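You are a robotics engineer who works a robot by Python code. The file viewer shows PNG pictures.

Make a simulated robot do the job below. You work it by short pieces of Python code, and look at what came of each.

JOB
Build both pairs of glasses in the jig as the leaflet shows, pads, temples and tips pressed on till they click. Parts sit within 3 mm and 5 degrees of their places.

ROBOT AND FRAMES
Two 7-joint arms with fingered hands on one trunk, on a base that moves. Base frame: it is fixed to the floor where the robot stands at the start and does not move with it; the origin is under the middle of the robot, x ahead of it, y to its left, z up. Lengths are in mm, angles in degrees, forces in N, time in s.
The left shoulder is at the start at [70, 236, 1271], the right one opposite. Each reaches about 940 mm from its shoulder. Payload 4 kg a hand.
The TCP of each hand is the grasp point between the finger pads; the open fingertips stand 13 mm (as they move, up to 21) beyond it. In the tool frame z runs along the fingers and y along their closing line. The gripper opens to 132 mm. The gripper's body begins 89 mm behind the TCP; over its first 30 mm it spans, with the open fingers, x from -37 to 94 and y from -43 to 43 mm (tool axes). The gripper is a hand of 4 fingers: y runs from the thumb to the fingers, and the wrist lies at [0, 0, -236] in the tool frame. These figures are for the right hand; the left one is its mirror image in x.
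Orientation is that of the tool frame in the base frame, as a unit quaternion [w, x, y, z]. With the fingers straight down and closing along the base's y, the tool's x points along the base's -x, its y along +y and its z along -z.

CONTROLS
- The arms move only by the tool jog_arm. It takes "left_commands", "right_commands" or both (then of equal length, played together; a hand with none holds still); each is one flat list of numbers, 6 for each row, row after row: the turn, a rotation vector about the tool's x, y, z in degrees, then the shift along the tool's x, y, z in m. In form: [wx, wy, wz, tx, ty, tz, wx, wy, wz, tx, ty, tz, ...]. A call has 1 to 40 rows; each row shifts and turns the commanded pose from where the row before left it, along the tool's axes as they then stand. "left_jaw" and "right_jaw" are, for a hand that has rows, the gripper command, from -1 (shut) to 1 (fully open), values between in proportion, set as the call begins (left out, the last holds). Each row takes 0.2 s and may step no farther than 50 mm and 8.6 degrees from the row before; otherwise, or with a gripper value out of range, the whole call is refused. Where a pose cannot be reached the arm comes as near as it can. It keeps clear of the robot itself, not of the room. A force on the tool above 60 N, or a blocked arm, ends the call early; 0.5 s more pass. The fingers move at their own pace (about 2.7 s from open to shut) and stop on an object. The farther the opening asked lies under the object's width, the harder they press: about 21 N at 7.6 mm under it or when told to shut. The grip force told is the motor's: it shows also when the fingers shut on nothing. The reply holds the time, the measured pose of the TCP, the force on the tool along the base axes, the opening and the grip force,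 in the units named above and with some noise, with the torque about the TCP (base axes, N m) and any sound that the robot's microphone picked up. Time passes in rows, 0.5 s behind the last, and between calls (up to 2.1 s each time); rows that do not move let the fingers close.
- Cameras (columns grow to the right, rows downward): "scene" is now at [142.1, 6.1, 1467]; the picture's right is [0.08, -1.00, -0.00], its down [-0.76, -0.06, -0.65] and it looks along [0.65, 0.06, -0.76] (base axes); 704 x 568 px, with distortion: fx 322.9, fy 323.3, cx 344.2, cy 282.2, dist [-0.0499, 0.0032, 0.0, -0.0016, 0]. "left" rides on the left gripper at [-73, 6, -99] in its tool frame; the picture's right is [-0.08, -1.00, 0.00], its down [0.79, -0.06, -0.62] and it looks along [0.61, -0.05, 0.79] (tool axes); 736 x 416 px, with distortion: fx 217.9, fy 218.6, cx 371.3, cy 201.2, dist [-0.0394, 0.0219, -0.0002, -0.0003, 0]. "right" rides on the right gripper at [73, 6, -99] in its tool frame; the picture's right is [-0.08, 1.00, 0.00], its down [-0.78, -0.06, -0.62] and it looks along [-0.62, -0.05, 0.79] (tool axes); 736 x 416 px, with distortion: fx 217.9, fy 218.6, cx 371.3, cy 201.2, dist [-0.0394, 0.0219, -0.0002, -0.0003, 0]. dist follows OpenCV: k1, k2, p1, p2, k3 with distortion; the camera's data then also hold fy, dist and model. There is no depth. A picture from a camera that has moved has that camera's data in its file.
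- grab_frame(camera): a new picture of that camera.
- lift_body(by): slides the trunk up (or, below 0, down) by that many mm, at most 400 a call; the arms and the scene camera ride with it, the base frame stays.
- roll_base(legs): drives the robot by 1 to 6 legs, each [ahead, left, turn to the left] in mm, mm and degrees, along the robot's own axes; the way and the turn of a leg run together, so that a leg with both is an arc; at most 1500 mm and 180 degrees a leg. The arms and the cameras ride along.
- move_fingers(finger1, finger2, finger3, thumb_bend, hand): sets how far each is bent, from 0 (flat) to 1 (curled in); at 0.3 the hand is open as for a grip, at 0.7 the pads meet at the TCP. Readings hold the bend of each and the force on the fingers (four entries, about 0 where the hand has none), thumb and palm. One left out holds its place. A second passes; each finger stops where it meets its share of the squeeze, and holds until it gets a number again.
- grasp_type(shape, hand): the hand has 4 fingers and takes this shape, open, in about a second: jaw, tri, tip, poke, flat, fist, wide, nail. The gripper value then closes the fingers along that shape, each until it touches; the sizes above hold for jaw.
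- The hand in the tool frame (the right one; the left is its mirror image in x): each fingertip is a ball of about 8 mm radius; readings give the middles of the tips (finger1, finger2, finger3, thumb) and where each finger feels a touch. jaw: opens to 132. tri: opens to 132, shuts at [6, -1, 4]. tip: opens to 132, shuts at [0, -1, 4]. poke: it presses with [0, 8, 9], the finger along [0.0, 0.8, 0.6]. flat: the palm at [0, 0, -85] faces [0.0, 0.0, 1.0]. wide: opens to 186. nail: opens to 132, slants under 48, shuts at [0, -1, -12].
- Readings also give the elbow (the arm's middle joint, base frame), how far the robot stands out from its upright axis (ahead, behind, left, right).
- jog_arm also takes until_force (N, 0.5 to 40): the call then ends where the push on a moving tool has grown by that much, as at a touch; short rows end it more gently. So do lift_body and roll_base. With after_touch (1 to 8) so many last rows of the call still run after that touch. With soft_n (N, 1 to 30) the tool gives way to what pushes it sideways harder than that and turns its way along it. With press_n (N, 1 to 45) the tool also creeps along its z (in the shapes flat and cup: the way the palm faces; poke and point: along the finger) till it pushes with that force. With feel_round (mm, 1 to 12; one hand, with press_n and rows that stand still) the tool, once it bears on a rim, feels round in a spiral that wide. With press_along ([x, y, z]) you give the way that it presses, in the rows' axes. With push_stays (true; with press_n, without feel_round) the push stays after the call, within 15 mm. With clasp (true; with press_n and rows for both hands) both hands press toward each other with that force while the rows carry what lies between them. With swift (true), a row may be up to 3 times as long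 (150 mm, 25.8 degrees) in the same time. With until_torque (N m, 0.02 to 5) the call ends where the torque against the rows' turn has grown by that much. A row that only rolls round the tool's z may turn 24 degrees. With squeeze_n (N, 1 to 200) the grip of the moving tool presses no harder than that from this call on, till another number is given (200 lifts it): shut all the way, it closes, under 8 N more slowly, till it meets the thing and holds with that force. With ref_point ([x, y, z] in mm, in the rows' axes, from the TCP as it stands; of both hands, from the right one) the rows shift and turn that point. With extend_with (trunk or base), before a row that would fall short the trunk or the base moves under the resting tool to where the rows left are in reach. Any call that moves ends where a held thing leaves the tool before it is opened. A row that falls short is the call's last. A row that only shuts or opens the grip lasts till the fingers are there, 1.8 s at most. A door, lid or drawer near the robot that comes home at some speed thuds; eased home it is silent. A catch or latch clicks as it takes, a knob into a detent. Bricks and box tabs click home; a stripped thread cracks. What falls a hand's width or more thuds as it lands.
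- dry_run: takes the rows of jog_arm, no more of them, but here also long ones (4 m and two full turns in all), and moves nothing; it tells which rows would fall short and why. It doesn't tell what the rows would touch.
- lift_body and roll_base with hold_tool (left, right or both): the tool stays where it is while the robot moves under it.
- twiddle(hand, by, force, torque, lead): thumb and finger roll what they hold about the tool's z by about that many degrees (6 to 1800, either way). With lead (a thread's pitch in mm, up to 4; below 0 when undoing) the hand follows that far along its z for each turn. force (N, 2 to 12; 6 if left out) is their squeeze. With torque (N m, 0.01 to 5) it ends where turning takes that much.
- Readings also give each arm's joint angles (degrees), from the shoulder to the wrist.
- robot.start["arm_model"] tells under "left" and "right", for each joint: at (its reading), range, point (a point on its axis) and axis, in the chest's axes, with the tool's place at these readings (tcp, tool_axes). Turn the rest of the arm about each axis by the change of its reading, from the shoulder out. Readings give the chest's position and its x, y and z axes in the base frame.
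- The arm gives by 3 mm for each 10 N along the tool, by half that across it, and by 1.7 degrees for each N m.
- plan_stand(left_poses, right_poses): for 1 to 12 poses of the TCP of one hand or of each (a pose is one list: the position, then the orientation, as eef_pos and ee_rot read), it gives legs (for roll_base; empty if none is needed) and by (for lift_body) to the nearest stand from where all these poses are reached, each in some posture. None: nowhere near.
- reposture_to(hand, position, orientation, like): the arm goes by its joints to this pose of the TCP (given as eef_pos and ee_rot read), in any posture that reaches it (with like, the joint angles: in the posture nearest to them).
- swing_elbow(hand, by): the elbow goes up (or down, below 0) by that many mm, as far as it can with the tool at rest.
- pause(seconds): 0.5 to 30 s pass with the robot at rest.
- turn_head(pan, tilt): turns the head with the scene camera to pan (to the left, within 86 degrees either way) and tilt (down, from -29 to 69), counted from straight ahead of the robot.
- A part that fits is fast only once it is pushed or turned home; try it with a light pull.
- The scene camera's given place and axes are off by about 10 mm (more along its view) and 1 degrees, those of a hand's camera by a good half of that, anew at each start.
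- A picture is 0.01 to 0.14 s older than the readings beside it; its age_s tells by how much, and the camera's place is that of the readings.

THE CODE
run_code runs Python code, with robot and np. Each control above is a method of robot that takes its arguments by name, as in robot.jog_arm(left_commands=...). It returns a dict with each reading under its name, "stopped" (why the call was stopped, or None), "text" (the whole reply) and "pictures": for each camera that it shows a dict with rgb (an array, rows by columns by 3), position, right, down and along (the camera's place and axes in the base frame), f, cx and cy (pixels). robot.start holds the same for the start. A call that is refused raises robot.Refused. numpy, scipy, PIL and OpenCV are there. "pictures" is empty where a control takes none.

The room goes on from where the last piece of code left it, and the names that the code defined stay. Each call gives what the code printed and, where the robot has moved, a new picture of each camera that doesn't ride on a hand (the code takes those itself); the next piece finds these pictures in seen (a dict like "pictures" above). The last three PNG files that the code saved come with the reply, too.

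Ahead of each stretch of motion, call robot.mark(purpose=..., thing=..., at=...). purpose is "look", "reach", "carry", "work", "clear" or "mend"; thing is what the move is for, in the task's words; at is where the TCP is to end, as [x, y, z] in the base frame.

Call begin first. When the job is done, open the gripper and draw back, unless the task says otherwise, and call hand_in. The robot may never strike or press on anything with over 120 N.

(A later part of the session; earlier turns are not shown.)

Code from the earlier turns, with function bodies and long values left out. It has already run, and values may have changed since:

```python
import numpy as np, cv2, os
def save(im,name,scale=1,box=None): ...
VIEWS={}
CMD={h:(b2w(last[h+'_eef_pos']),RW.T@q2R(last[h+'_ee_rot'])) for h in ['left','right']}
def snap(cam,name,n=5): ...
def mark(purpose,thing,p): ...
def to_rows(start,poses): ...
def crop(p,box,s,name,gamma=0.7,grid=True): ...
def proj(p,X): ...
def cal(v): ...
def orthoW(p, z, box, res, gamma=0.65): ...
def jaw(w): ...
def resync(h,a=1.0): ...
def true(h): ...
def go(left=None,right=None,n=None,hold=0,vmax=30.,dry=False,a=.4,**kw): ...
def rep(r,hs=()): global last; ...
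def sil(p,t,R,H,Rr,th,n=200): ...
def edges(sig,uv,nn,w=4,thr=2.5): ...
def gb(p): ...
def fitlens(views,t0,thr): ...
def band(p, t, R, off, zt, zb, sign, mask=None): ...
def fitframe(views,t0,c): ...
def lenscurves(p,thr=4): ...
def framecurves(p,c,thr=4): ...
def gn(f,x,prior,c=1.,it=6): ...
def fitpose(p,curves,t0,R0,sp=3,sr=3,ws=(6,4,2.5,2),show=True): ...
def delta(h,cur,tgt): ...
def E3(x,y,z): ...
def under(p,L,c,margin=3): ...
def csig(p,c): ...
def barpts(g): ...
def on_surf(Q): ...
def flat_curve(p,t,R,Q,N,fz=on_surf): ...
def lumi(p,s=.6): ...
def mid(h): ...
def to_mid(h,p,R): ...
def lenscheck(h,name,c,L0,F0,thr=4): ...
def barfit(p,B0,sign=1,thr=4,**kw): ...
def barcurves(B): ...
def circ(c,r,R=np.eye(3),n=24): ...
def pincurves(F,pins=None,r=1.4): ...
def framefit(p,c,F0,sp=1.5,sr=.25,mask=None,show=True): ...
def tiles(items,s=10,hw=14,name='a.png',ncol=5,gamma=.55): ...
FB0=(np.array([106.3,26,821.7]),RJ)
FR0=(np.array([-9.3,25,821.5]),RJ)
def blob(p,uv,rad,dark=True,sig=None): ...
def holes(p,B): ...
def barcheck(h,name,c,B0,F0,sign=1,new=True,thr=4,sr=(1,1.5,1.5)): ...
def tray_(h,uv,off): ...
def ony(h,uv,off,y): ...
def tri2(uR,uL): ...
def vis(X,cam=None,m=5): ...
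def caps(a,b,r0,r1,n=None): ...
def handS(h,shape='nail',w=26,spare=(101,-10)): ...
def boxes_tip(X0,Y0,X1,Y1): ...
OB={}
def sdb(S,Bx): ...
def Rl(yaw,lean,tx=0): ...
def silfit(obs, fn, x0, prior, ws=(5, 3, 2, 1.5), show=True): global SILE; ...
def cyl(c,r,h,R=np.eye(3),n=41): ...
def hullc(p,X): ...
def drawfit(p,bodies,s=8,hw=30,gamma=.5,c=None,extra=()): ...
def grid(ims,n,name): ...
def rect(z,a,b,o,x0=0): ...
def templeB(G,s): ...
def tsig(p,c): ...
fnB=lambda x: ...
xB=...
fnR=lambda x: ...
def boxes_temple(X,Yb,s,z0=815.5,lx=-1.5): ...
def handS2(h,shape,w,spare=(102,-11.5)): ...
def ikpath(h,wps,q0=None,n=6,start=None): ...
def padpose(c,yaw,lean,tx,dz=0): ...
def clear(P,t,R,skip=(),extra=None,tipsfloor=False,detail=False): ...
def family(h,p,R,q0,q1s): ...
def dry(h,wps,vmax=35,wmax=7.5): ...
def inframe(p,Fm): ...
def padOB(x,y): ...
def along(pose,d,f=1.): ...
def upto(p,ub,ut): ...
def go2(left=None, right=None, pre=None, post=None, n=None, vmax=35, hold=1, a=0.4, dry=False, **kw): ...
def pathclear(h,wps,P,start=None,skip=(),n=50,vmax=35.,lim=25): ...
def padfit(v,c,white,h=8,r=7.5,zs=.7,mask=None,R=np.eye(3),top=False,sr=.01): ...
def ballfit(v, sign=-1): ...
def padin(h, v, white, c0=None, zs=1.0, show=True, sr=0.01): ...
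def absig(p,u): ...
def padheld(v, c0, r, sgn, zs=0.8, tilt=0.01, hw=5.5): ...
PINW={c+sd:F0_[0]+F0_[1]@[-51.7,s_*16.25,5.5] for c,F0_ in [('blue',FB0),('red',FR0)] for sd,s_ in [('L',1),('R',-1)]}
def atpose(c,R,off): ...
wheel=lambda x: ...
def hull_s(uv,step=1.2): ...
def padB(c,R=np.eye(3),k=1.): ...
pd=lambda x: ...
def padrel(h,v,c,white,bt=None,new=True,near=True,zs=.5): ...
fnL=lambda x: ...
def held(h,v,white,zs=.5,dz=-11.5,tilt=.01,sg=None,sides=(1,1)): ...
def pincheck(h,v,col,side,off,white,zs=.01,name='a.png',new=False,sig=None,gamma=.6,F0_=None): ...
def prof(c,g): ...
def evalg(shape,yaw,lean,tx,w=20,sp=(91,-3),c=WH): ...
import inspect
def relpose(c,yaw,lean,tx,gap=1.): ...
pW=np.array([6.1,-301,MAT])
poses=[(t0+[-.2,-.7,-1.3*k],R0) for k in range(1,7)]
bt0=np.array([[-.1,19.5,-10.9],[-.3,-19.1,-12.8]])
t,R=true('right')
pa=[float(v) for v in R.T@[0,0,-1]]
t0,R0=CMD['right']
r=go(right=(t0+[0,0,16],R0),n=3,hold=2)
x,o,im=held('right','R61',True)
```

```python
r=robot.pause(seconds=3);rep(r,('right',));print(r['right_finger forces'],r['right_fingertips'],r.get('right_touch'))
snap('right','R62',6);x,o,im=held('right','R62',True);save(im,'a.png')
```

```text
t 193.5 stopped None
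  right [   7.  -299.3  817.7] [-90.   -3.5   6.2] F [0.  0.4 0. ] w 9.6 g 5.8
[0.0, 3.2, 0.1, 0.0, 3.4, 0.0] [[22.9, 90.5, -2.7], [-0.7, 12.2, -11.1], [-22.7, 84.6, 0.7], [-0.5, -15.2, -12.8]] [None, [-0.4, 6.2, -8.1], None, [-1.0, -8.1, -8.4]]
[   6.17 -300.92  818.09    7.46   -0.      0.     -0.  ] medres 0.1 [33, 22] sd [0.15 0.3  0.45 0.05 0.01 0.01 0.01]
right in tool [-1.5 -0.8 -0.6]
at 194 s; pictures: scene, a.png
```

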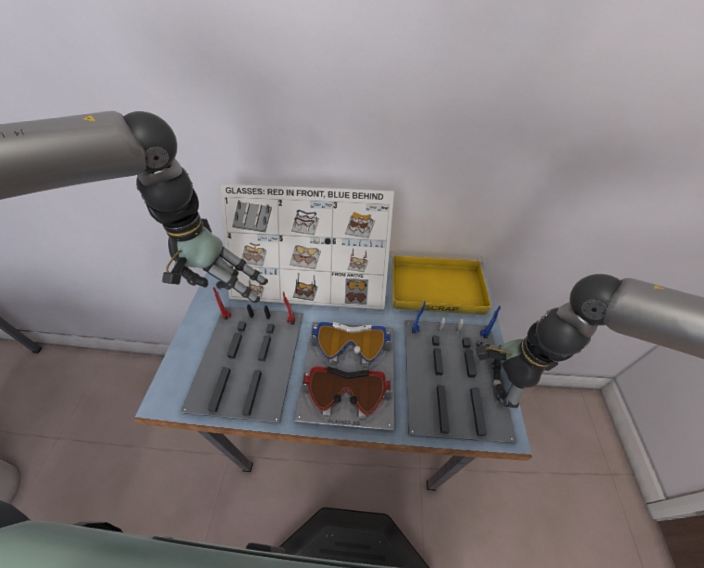

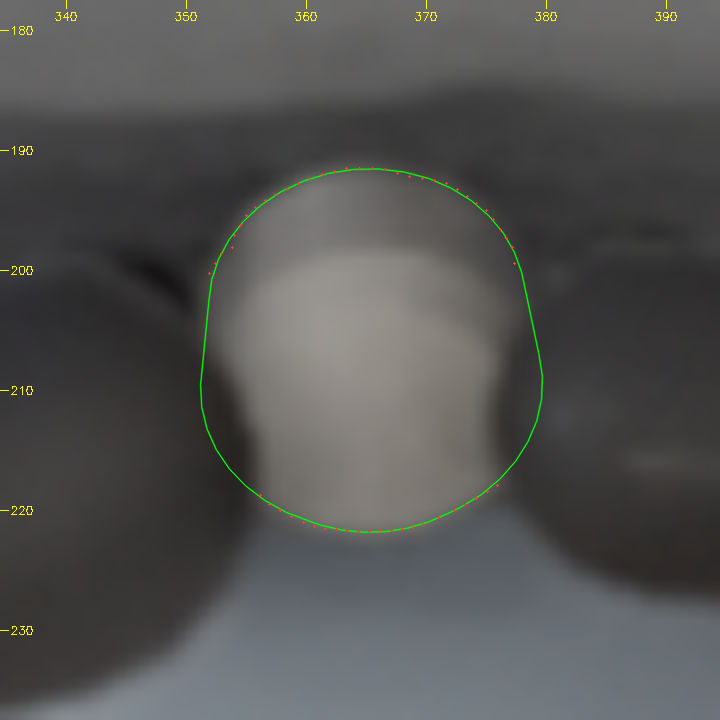

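```python
OB.pop('padW',None)
offR=np.array([-1.4,-.8,-.7])
Pc=handS2('right','nail',9.6,(85,0.5))
for yaw in [-88,-92,-96]:
    Rm=Rl(yaw,6.2,-3.5);seat=atpose(PINW['blueL']+[0,0,2],Rm,offR)
    print(yaw,clear(Pc,*seat,detail=True),clear(handS2('right','nail',8,(80,3)),*seat,detail=True)[:2])
Rm=Rl(-92,6.2,-3.5);hov=atpose(PINW['blueL']+[0,0,12],Rm,offR)
t0,R0=CMD['right']
wR=[(t0+[0,0,30],R0),(np.array([10,-255,868.]),Rl(-87,6.2,-3.5)),(np.array([14,-95,878.]),Rl(-84,6.2,-3.5)),(np.array([48,25,872.]),Rl(-88,6.2,-3.5)),(hov[0]+[0,0,12],Rl(-91,6.2,-3.5)),hov]
pathclear('right',wR,Pc,n=80);ikpath('right',wR+[atpose(PINW['blueL'],Rm,offR)])
dry('right',wR)
```

```text
-88 [(2.3, 'blue', 'spare'), (10.3, 'red', 'thumb'), (16.9, 'padBR', 'tipT'), (17.3, 'mat', 'spare')] [(-1.8, 'blue', 'spare'), (10.9, 'red', 'thumb')]
-92 [(4.7, 'blue', 'spare'), (9.5, 'red', 'thumb'), (17.3, 'mat', 'spare'), (17.4, 'padBR', 'tipF')] [(0.4, 'blue', 'spare'), (10.0, 'red', 'thumb')]
-96 [(4.8, 'blue', 'spare'), (8.7, 'red', 'thumb'), (16.5, 'padBR', 'tipF'), (17.3, 'mat', 'spare')] [(0.9, 'blue', 'spare'), (9.2, 'red', 'thumb')]
right clear: {'mat': (10.3, 'spare', 0), 'trayB': (11.9, 'spare', 0), 'tBlueL': (21.6, 'spare', 43), 'blue': (11.5, 'spare', 79), 'red': (16.0, 'thumb', 79), 'padBR': (20.1, 'tipF', 79)}
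[   7. -299.  849.] [-89.9  -3.9   5.9] q [  81.   60. -100.  111.  -68.   -9.  139.] err 0.0 margin 16
[  10. -255.  868.] [-87.   -3.5   6.2] q [  87.   54. -103.  113.  -69.   -7.  144.] err 0.0 margin 15
[ 14. -95. 878.] [-84.   -3.5   6.2] q [  88.   30. -102.  108.  -71.   -7.  161.] err 0.0 margin 11
[ 48.  25. 872.] [-88.   -3.5   6.2] q [ 84.  10. -97.  88. -74.  -8. 165.] err 0.0 margin 7
[ 55.  43. 851.] [-91.   -3.5   6.2] q [ 79.   6. -95.  81. -75. -11. 164.] err 0.0 margin 8
[ 55.  43. 839.] [-92.   -3.5   6.2] q [ 77.   6. -94.  80. -76. -14. 164.] err 0.0 margin 8
[ 55.  43. 827.] [-92.   -3.5   6.2] q [ 75.   6. -93.  78. -76. -15. 162.] err 0.0 margin 8
14 every row is in reach
at 194 s; pictures: scene
```

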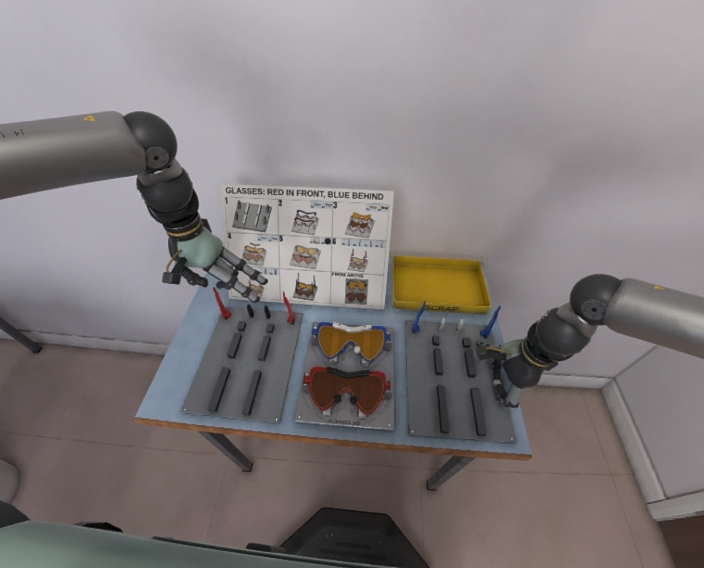

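```python
mark('carry','white nose pad to the blue frame',hov[0])
r=go2(right=wR,vmax=23,hold=1)
d,o,Fm=pincheck('right','R63','blue',+1,offR,True,new=True)
```

```text
rows {'right': 20} every row is in reach
t 197.9 stopped None
  err [-0.3 -0.2 -1.1] [ 0.3  0.5 -0.1]
  right [ 55.1  43.2 837.6] [-91.7  -3.    6.1] F [-0.5  0.1  0.9] w 9.6 g 5.2 ff [0.0, 3.1, 0.0, 0.0, 3.1, 0.0] q [  82.    5. -101.   82.  -71.   -8.  167.]
    tips [ -0.7  12.2 -11.1  -0.5 -15.2 -12.8] W [ 66.7  41.  849.2  39.2  41.8 849.4] spare [90.6 -2.6 84.6  0.7]
[107.13  24.65 821.25] [-0.09  0.07  0.26] medres 0.15 [92] sd [0.1  0.12 0.24 0.15 0.29 0.12]
[ 54.59  41.93 838.11   7.45  -0.     0.     0.  ] medres 0.09 [32, 8] sd [0.18 0.14 0.01 0.09 0.01 0.01 0.01]
pad-pin [-0.78  1.25 11.32] in tool [-1.22 -0.49 -0.66] touch [None, [-0.4, 6.0, -7.9], None, [-1.4, -7.7, -9.4]]
at 198 s; pictures: scene, a.png
```

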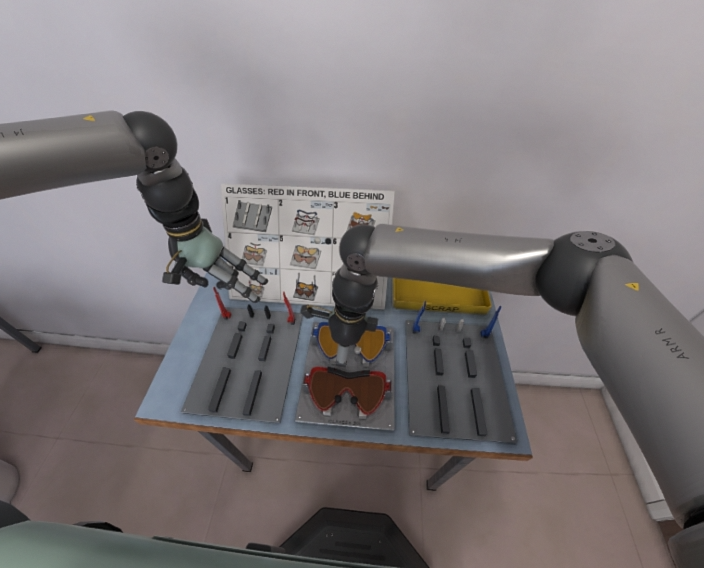

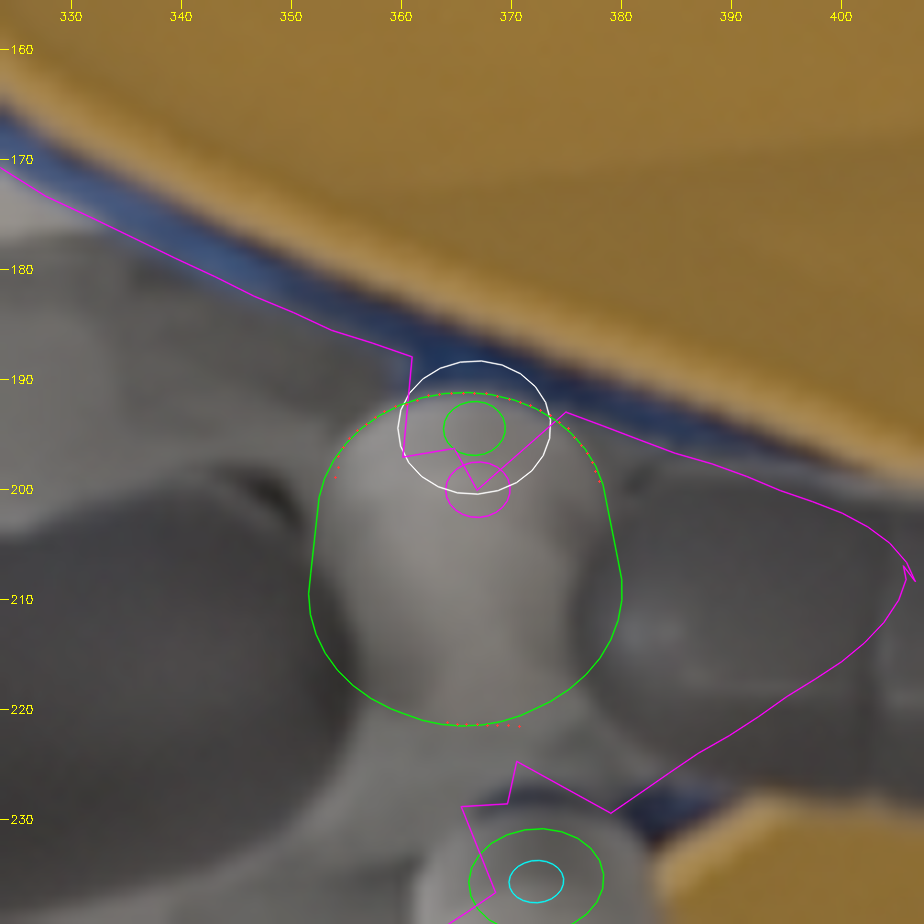

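```python
t0,R0=CMD['right']
poses=[(t0+[.6,-.7,-1.6],R0),(t0+[.6,-.7,-3.2],R0)]
r=robot.jog_arm(right_commands=np.vstack([to_rows(CMD['right'],poses),np.zeros((1,6))]).ravel().tolist());rep(r,('right',));CMD['right']=poses[-1]
d,o,Fm=pincheck('right','R64','blue',+1,offR,True,new=True)
```

```text
t 198.7 stopped None
  right [ 55.8  42.9 835.2] [-91.7  -3.1   6.3] F [-0.   0.1 -0.1] w 9.6 g 5.0
[107.61  24.9  821.4 ] [0.05 0.09 0.22] medres 0.13 [91] sd [0.1  0.12 0.24 0.14 0.29 0.11]
[ 55.41  41.62 835.68   7.49   0.    -0.    -0.  ] medres 0.15 [30, 5] sd [0.21 0.17 0.01 0.11 0.01 0.01 0.01]
pad-pin [-0.45  0.67  8.68] in tool [-1.25 -0.36 -0.66] touch [None, [-0.3, 6.5, -7.9], None, [-1.6, -8.1, -9.6]]
at 199 s; pictures: scene, a.png
```

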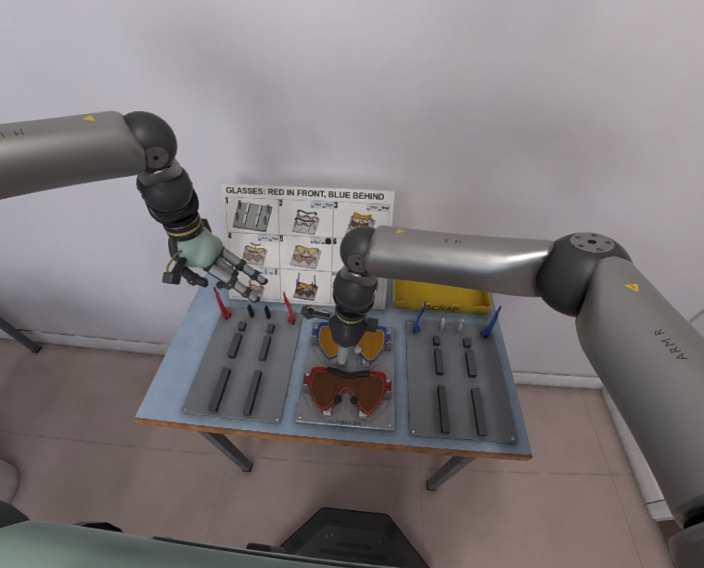

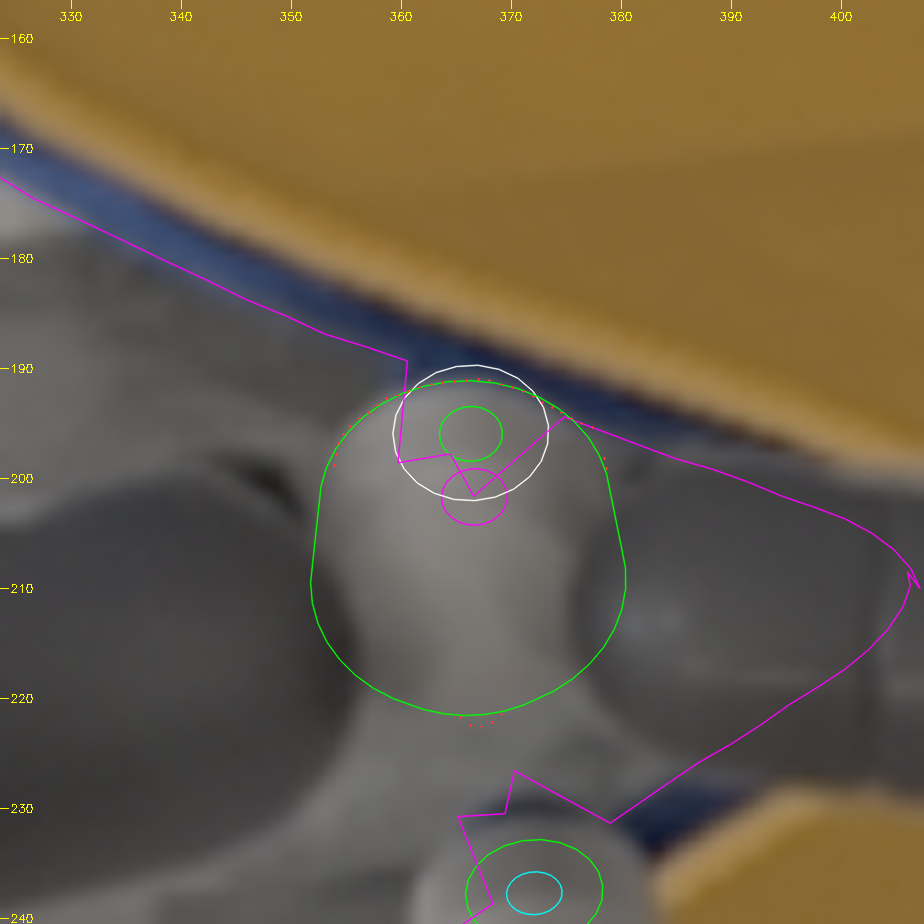

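```python
t0,R0=CMD['right']
poses=[(t0+[.5,-.3,-0.8],R0)]+[(t0+[.5,-.3,-0.8-1.3*k],R0) for k in range(1,9)]
mark('work','press white nose pad onto the blue frame',poses[-2][0])
r=robot.jog_arm(right_commands=to_rows(CMD['right'],poses).ravel().tolist(),until_force=4)
rep(r,('right',));resync('right');print(r['right_finger forces'],r['right_fingertips'])
d,o,Fm=pincheck('right','R65','blue',+1,offR,True,new=True)
```

```text
t 201.0 stopped stopped in row 9 (right hand): the force on the tool changed by as much as was asked; the commanded pose now lies on the row's line, as far along as the tool got
  right [ 55.7  42.4 827.7] [-91.7  -3.1   6.3] F [-0.3 -0.7  2.1] w 9.5 g 5.1
  >> heard: snap
[0.1, 5.2, 0.0, 0.1, 4.5, 0.0] [[22.6, 90.6, -2.6], [-0.7, 12.2, -11.1], [-23.2, 83.2, 1.3], [-0.5, -15.2, -12.8]]
[106.85  24.43 822.11] [0.06 0.13 0.12] medres 0.15 [86] sd [0.11 0.12 0.23 0.13 0.28 0.12]
[ 55.16  40.29 828.2    7.47   0.     0.    -0.  ] medres 0.13 [13, 18] sd [0.31 0.18 0.01 0.1  0.01 0.01 0.01]
pad-pin [ 0.03 -0.28  0.45] in tool [-2.1  -0.42 -0.76] touch [None, [-0.5, 6.5, -8.8], None, [-1.4, -8.0, -9.0]]
at 201 s; pictures: scene, a.png
```

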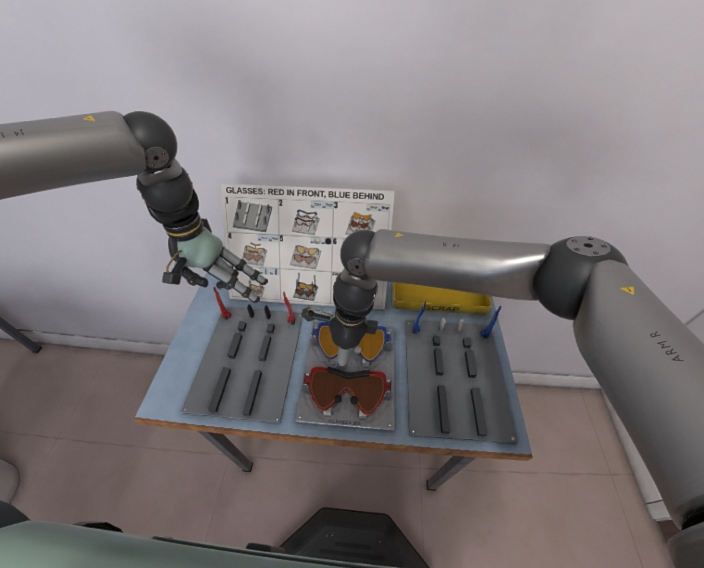

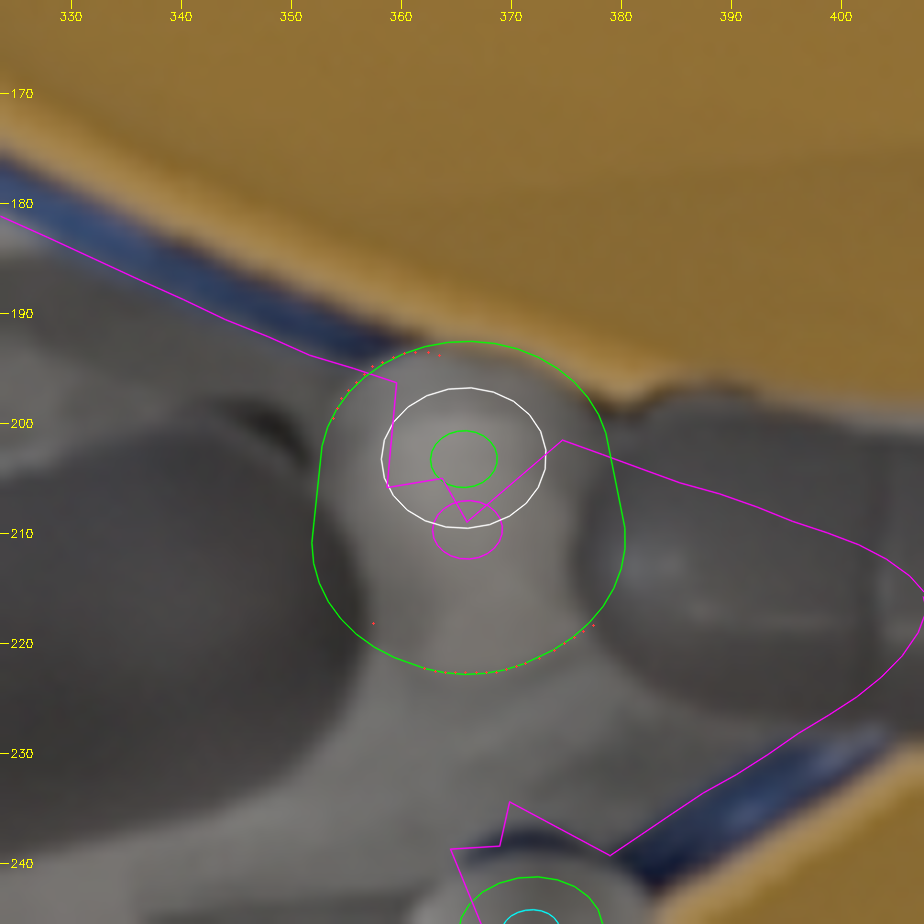

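```python
OB['padBL']=[[54.6-7.5,54.6+7.5,42-7.5,42+7.5,827,839]]
with np.printoptions(precision=2): print(xB)
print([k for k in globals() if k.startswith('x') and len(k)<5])
ims=[]
for v,c in [('R31',[136.7,-301,865]),('R32',[136.7,-301,865]),('L44',[134.4,353,865]),('L45',[134.4,353,865]),('R57',[136.7,-301,865]),('R47',[137,-125.8,850])]:
    p=cal(v);pts=np.array(c,float)+np.array([[0,0,-55],[0,0,65]]);u=proj(p,pts);lo=np.clip(u.min(0)-25,0,[736,416]).astype(int);hi=np.clip(u.max(0)+25,0,[736,416]).astype(int)
    s=min(600/(hi[0]-lo[0]),600/(hi[1]-lo[1]));im=crop(p,[*lo,*hi],s,None,.6,False);o=np.zeros((610,610,3),np.uint8);o[:im.shape[0],:im.shape[1]]=im;ims.append(o);print(v,p['position'])
save(np.vstack([np.hstack(ims[:3]),np.hstack(ims[3:])]),'a.png')
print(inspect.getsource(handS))
```

```text
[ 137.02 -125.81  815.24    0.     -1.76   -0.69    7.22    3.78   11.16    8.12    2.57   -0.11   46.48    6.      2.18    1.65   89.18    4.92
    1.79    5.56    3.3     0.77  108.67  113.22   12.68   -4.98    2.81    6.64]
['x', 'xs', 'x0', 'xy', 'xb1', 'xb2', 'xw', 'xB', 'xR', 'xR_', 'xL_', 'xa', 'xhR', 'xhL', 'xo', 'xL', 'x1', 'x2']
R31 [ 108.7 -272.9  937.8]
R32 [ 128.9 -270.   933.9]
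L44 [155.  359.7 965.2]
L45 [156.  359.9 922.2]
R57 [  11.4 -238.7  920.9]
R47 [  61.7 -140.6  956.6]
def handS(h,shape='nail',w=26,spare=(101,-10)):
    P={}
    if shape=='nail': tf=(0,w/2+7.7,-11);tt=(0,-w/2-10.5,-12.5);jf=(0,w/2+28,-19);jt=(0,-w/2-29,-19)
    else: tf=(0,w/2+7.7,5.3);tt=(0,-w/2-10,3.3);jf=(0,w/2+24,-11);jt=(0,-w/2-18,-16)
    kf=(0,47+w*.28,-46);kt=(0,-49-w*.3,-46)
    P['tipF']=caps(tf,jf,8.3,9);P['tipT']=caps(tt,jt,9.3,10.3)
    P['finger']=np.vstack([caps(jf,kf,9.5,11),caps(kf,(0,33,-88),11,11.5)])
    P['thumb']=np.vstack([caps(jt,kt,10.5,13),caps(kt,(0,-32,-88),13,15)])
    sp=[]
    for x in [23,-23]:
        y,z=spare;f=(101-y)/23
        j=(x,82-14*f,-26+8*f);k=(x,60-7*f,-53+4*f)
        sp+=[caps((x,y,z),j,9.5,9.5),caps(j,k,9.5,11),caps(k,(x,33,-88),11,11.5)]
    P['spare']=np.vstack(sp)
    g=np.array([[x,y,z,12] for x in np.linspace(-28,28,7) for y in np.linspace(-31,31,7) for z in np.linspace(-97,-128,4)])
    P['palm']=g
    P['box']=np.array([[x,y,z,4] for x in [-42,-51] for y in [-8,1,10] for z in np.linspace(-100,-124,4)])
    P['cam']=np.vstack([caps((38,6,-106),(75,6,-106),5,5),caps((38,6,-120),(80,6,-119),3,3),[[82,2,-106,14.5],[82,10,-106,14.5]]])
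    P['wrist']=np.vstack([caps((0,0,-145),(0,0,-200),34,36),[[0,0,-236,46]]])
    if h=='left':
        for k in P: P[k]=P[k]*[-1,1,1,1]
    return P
at 201 s; pictures: a.png
```

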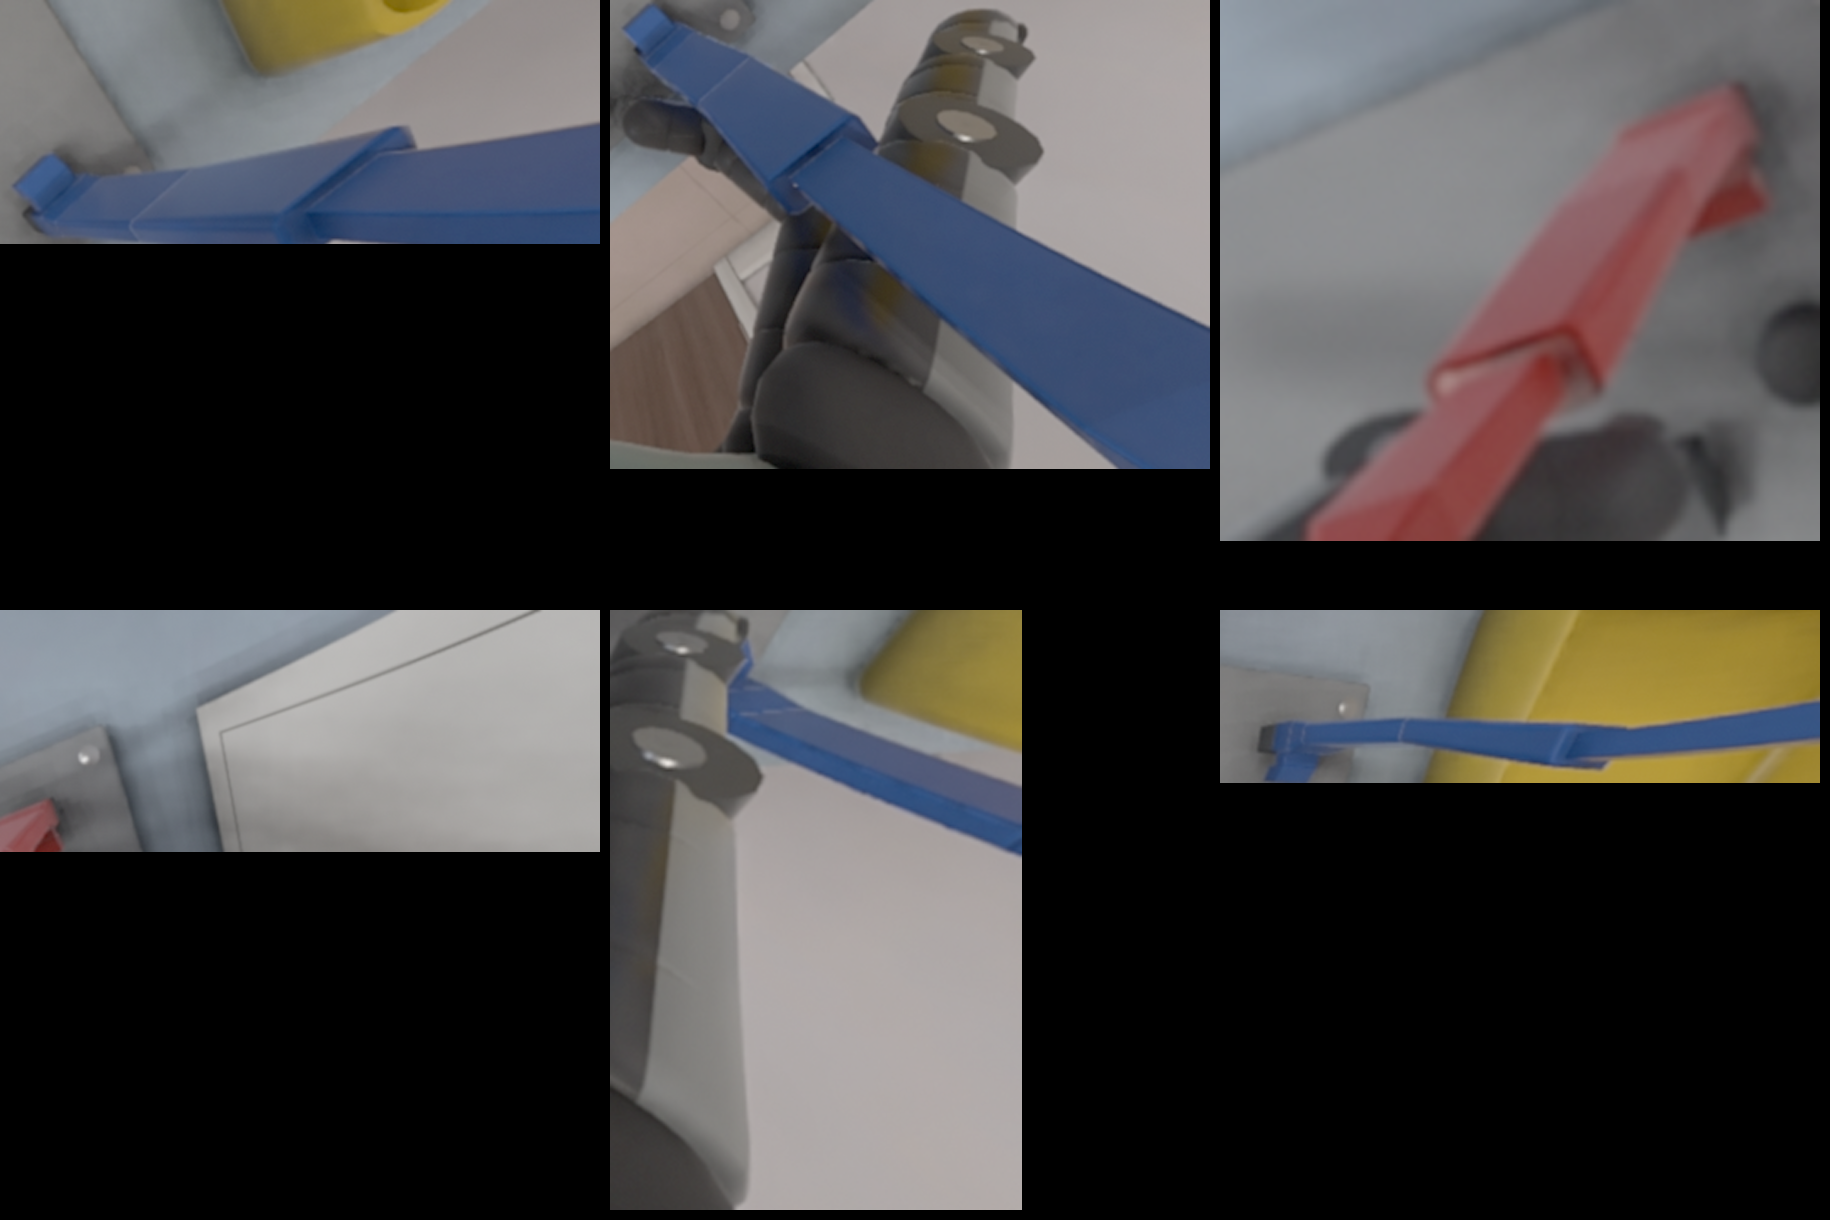

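```python
TEN={'blueL':FB0[0]+FB0[1]@[-22.3,83.5,28.8],'blueR':FB0[0]+FB0[1]@[-22.3,-83.5,28.8],'redL':FR0[0]+FR0[1]@[-22.3,83.5,28.8],'redR':FR0[0]+FR0[1]@[-22.3,-83.5,28.8]} if isinstance(FB0,tuple) else None
print(TEN)
cands=[]
for k,c in TEN.items():
    L=[]
    for v,p0 in VIEWS.items():
        if p0['cam']=='scene': continue
        try: p=cal(v)
        except Exception as e: continue
        d=c-p['position']
        if d@p['along']<=0: continue
        u=proj(p,c)[0]
        if 20<u[0]<716 and 15<u[1]<400: L.append((round(d@p['along']),v,np.round(u).astype(int).tolist(),np.round(-d).astype(int).tolist()))
    print(k,sorted(L)[:10])
```

```text
{'blueL': array([ 83.6, 109.4, 850.5]), 'blueR': array([ 84.4, -57.6, 850.5]), 'redL': array([-32. , 108.4, 850.3]), 'redR': array([-31.2, -58.6, 850.3])}
blueL [(66, 'R65', [433, 44], [-23, -5, 81]), (73, 'R64', [426, 48], [-23, -4, 88]), (75, 'R63', [426, 49], [-24, -4, 91]), (78, 'L20', [708, 15], [-112, -10, 101]), (91, 'L25', [648, 28], [-115, -10, 115]), (150, 'R29', [416, 313], [28, -155, 69]), (151, 'R28', [415, 313], [28, -155, 70]), (152, 'R8', [394, 315], [7, -156, 73]), (156, 'L36', [225, 279], [23, 194, 28]), (156, 'L37', [225, 279], [23, 194, 28])]
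blueR [(117, 'L51', [700, 306], [-130, 141, 98]), (123, 'L50', [679, 296], [-128, 142, 103]), (125, 'L49', [676, 290], [-130, 140, 106]), (143, 'R46', [407, 302], [-35, 134, 78]), (147, 'R45', [407, 293], [-36, 133, 84]), (151, 'L33', [492, 332], [-93, 157, 73]), (151, 'R44', [403, 291], [-34, 136, 87]), (153, 'R65', [423, 332], [-24, 162, 81]), (155, 'L32', [492, 322], [-91, 158, 79]), (158, 'L31', [490, 320], [-92, 159, 81])]
redL [(69, 'R65', [62, 88], [92, -4, 81]), (75, 'R64', [92, 90], [92, -3, 89]), (77, 'R63', [103, 90], [92, -3, 91]), (79, 'L51', [401, 31], [-14, -25, 98]), (85, 'L50', [396, 38], [-12, -24, 103]), (86, 'L49', [399, 35], [-14, -26, 106]), (134, 'L34', [26, 210], [135, 199, 47]), (136, 'L39', [33, 195], [138, 198, 56]), (136, 'L40', [35, 193], [137, 197, 57]), (148, 'R8', [562, 307], [123, -155, 73])]
redR [(135, 'R46', [225, 308], [81, 135, 78]), (137, 'L51', [469, 335], [-14, 142, 98]), (139, 'R45', [230, 298], [80, 134, 84]), (143, 'L50', [464, 327], [-13, 143, 103]), (143, 'R44', [231, 296], [82, 137, 88]), (145, 'L49', [465, 322], [-14, 141, 106]), (155, 'L33', [330, 310], [23, 158, 73]), (156, 'R65', [264, 348], [91, 163, 81]), (158, 'L11', [349, 306], [3, 158, 78]), (158, 'R6', [443, 190], [48, -93, 129])]
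at 201 s; pictures: none, as the robot has not moved
```

```python
ims=[]
for v,k in [('R65','blueL'),('R63','redL'),('L51','redL'),('R65','blueR'),('L51','redR'),('L49','blueR')]:
    p=cal(v);c=TEN[k];u=np.round(proj(p,c)[0]).astype(int);hw=42 if np.linalg.norm(c-p['position'])<120 else 24
    u=np.clip(u,[hw,hw],[736-hw,416-hw]);box=np.array([u[0]-hw,u[1]-hw,u[0]+hw,u[1]+hw])
    cur=[c+np.vstack([rect(z,4,1.5,0),rect(z,4,1.5,0)[:1]]) for z in [0,8.6]]
    im=crop(p,box,7 if hw==42 else 12.25,None,.5);im=cv2.resize(im,(588,588));ims.append(im)
save(np.vstack([np.hstack(ims[:3]),np.hstack(ims[3:])]),'a.png');print(rect(0,4,1.5,0))
```

```text
[[ 4.   1.5  0. ]
 [ 4.  -1.5  0. ]
 [-4.   1.5  0. ]
 [-4.  -1.5  0. ]]
at 201 s; pictures: a.png
```

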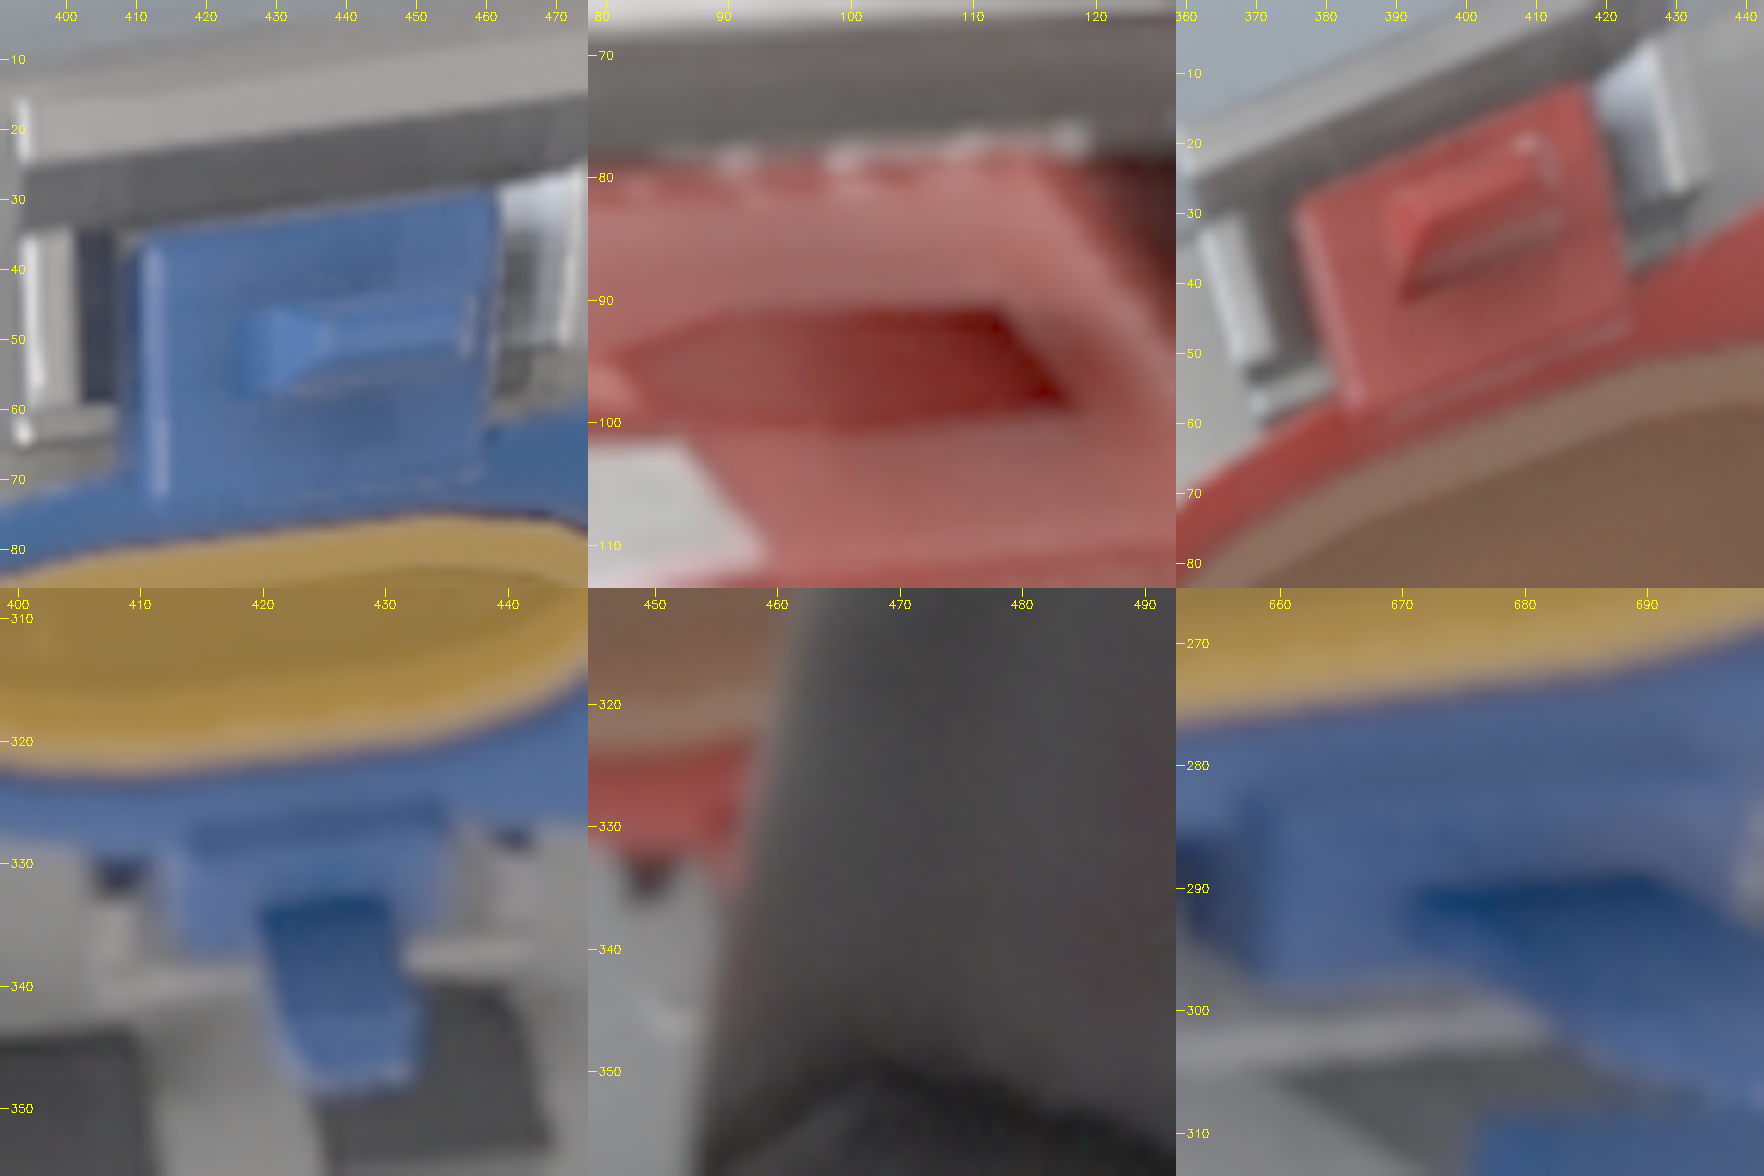

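```python
ims=[]
for v,k in [('R65','blueL'),('R63','blueL'),('R65','redL'),('L51','redL'),('L49','redL'),('R65','blueR')]:
    p=cal(v);c=TEN[k];im=orthoW(p,c[2],(c[0]-15,c[0]+15,c[1]-15,c[1]+15),.05,.5);ims.append(cv2.resize(im,(600,600)));print(v,k,p['position']-c)
save(np.vstack([np.hstack(ims[:3]),np.hstack(ims[3:])]),'a.png')
```

```text
R65 blueL [-23.5  -4.6  81. ]
R63 blueL [-23.9  -3.6  90.7]
R65 redL [92.1 -3.6 81.2]
L51 redL [-13.6 -25.1  97.8]
L49 redL [-13.6 -25.6 105.9]
R65 blueR [-24.3 162.4  81. ]
at 201 s; pictures: a.png
```

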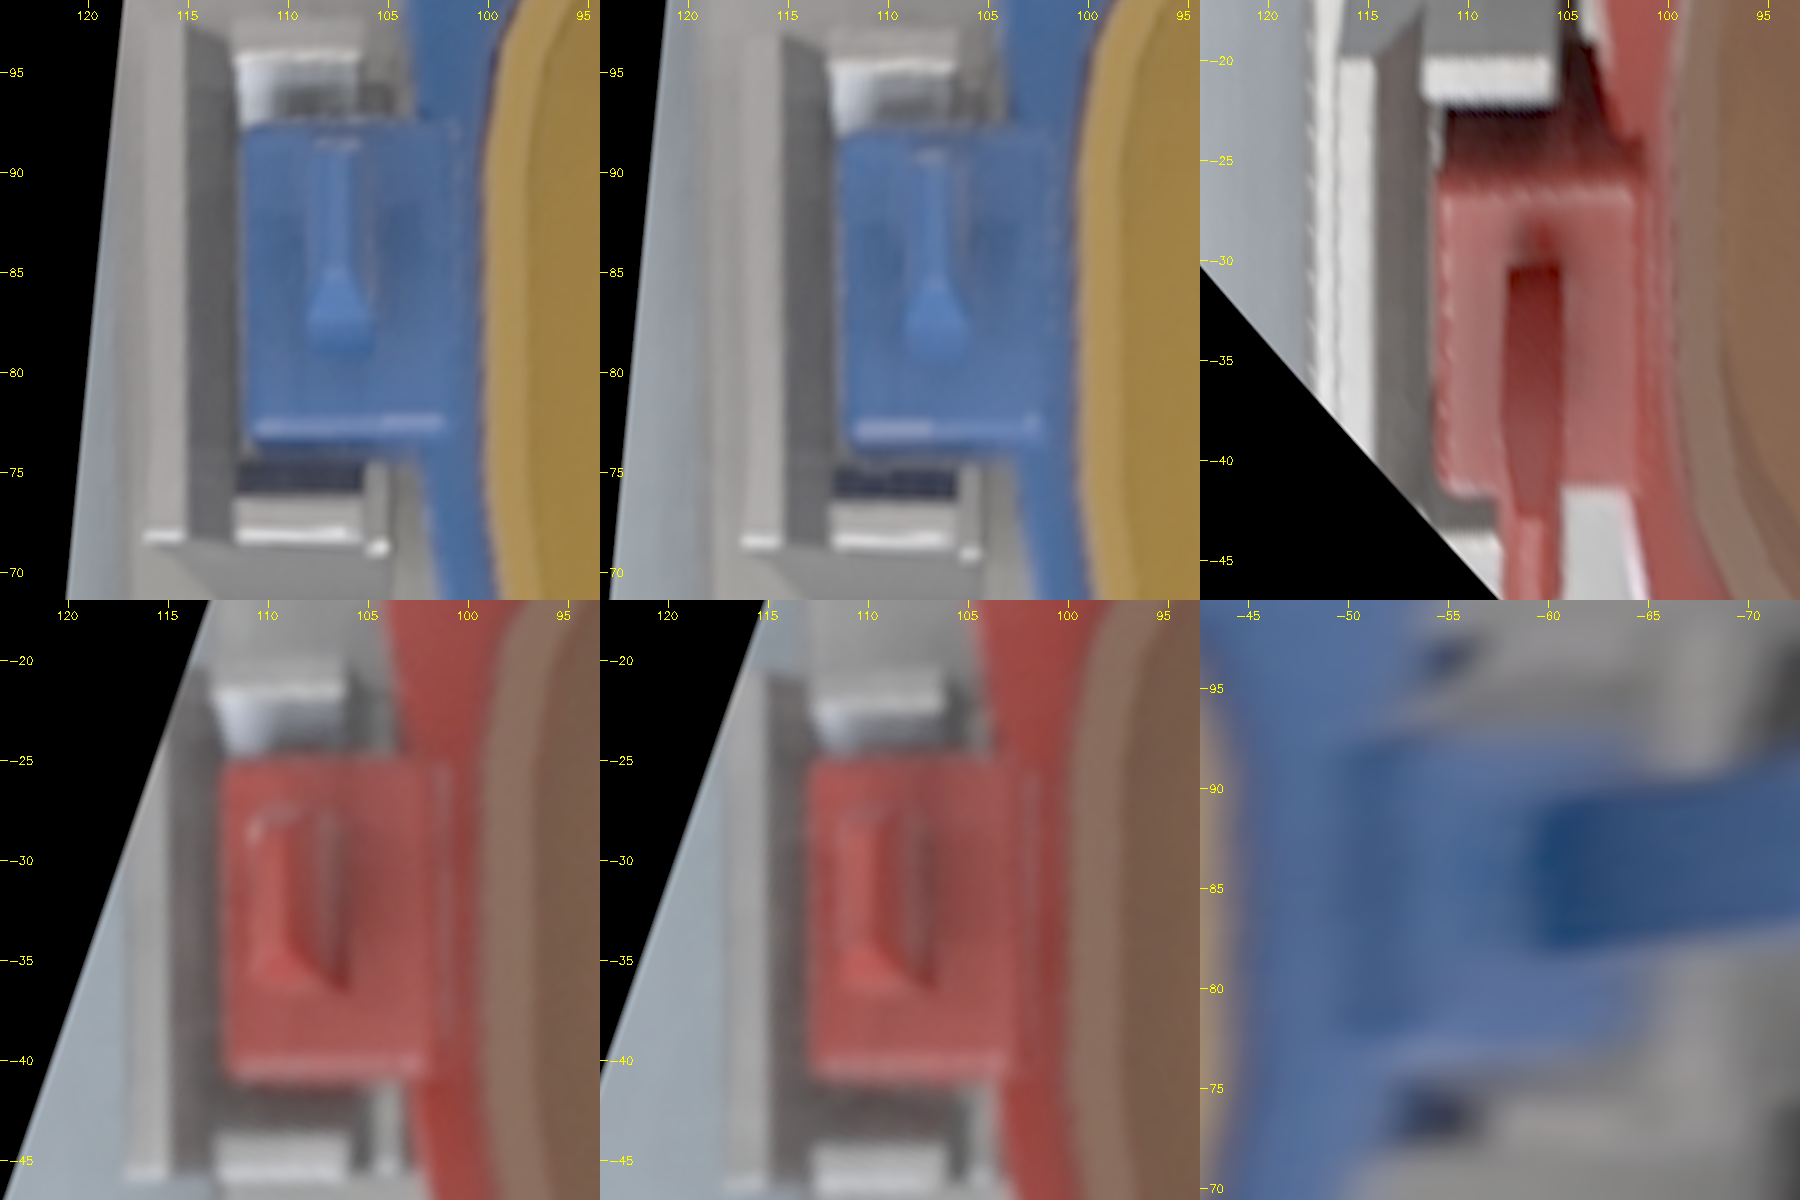

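```python
prev=None
for v,p0 in VIEWS.items():
    if p0['cam']=='scene': continue
    T=np.array(p0['tips'])
    if T[1,2]>-3 and T[0,1]-T[1,1]>15:
        s=str(T.tolist())
        if s!=prev: print(v,s)
        prev=s
```

```text
R2b [[23.2, 102.9, -11.5], [0.9, 74.2, 4.7], [-22.9, 103.1, -12.4], [-0.4, -75.1, 3.5]]
L2b [[-23.1, 101.3, -10.6], [0.0, 74.6, 4.4], [22.4, 100.8, -10.8], [-0.1, -76.0, 4.0]]
R3 [[22.9, 101.4, -10.3], [-0.5, 30.0, 3.6], [-22.9, 101.0, -10.7], [-0.2, -39.8, 3.0]]
L3 [[-23.1, 101.3, -10.6], [-0.2, 30.2, 5.1], [22.4, 100.8, -10.8], [-0.1, -39.9, 2.9]]
R4 [[22.9, 101.4, -10.3], [-0.5, 35.4, 4.4], [-22.9, 101.0, -10.7], [-0.3, -38.0, 4.4]]
L4 [[-23.2, 103.4, -12.7], [-0.2, 36.1, 4.6], [23.3, 103.6, -12.9], [0.4, -37.9, 4.6]]
R5 [[23.3, 89.7, -1.6], [0.4, 23.6, 5.5], [-22.9, 89.3, -1.9], [-0.5, -25.8, 2.6]]
L5 [[-22.1, 88.9, -1.9], [-0.1, 23.1, 5.3], [23.3, 88.8, -1.8], [0.3, -26.2, 2.9]]
R6 [[22.7, 78.4, 3.7], [0.4, 23.6, 5.5], [-22.4, 82.6, 2.2], [-0.5, -25.8, 2.6]]
L6 [[-22.4, 81.3, 3.2], [-0.1, 23.1, 5.3], [23.4, 81.2, 2.9], [0.3, -26.2, 2.9]]
R7 [[22.7, 78.4, 3.7], [0.4, 23.6, 5.5], [-22.4, 82.6, 2.2], [-0.5, -25.8, 2.6]]
R9 [[22.6, 98.9, -9.0], [-0.9, 30.7, 5.1], [-22.2, 101.1, -11.0], [0.1, -31.6, 3.1]]
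R10 [[23.3, 102.4, -12.8], [-0.8, 25.1, 5.3], [-23.6, 101.0, -10.0], [0.3, -25.4, 3.3]]
L10 [[-22.4, 81.3, 3.2], [-0.1, 23.1, 5.3], [23.4, 81.2, 2.9], [0.3, -26.2, 2.9]]
R12 [[23.3, 102.4, -12.8], [-0.8, 25.1, 5.3], [-23.6, 101.0, -10.0], [0.3, -25.4, 3.3]]
L12 [[-23.5, 99.8, -9.9], [-0.4, 25.5, 5.6], [22.9, 100.3, -10.1], [-0.4, -27.4, 4.5]]
R13 [[23.3, 102.4, -12.8], [-0.8, 25.1, 5.3], [-23.6, 101.0, -10.0], [0.3, -25.4, 3.3]]
L13 [[-23.5, 99.8, -9.9], [-0.4, 25.5, 5.6], [22.9, 100.3, -10.1], [-0.3, -27.0, 3.2]]
R14 [[22.7, 86.8, -0.5], [-0.1, 17.2, 4.6], [-22.5, 86.1, -0.4], [-0.9, -19.6, 3.0]]
L14 [[-22.8, 82.2, 1.9], [0.8, 17.2, 4.7], [22.3, 82.8, 2.8], [-0.4, -19.7, 2.7]]
R14b [[23.3, 100.0, -9.9], [0.1, 21.7, 5.3], [-23.6, 97.0, -6.3], [0.4, -22.9, 3.7]]
L14b [[-23.3, 91.2, -3.0], [0.7, 20.1, 4.8], [22.7, 91.4, -3.1], [0.3, -21.8, 3.2]]
R15 [[22.6, 77.8, 4.0], [-0.1, 17.2, 4.6], [-23.1, 77.1, 3.6], [-0.9, -19.6, 3.0]]
L15 [[-23.4, 78.4, 3.6], [0.8, 17.2, 4.7], [22.9, 77.5, 4.0], [-0.4, -19.7, 2.7]]
R16 [[22.6, 77.8, 4.0], [-0.1, 17.2, 4.6], [-23.1, 77.1, 3.6], [-0.9, -19.6, 3.0]]
R19 [[23.7, 99.2, -8.8], [0.7, 22.6, 5.3], [-23.5, 101.8, -11.6], [0.6, -23.9, 4.3]]
L20 [[-23.4, 78.4, 3.6], [0.8, 17.2, 4.7], [22.9, 77.5, 4.0], [-0.4, -19.7, 2.7]]
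L25 [[-23.6, 98.5, -7.6], [-0.4, 22.1, 5.4], [22.9, 101.7, -11.5], [-0.5, -24.1, 3.5]]
at 201 s; pictures: none, as the robot has not moved
```

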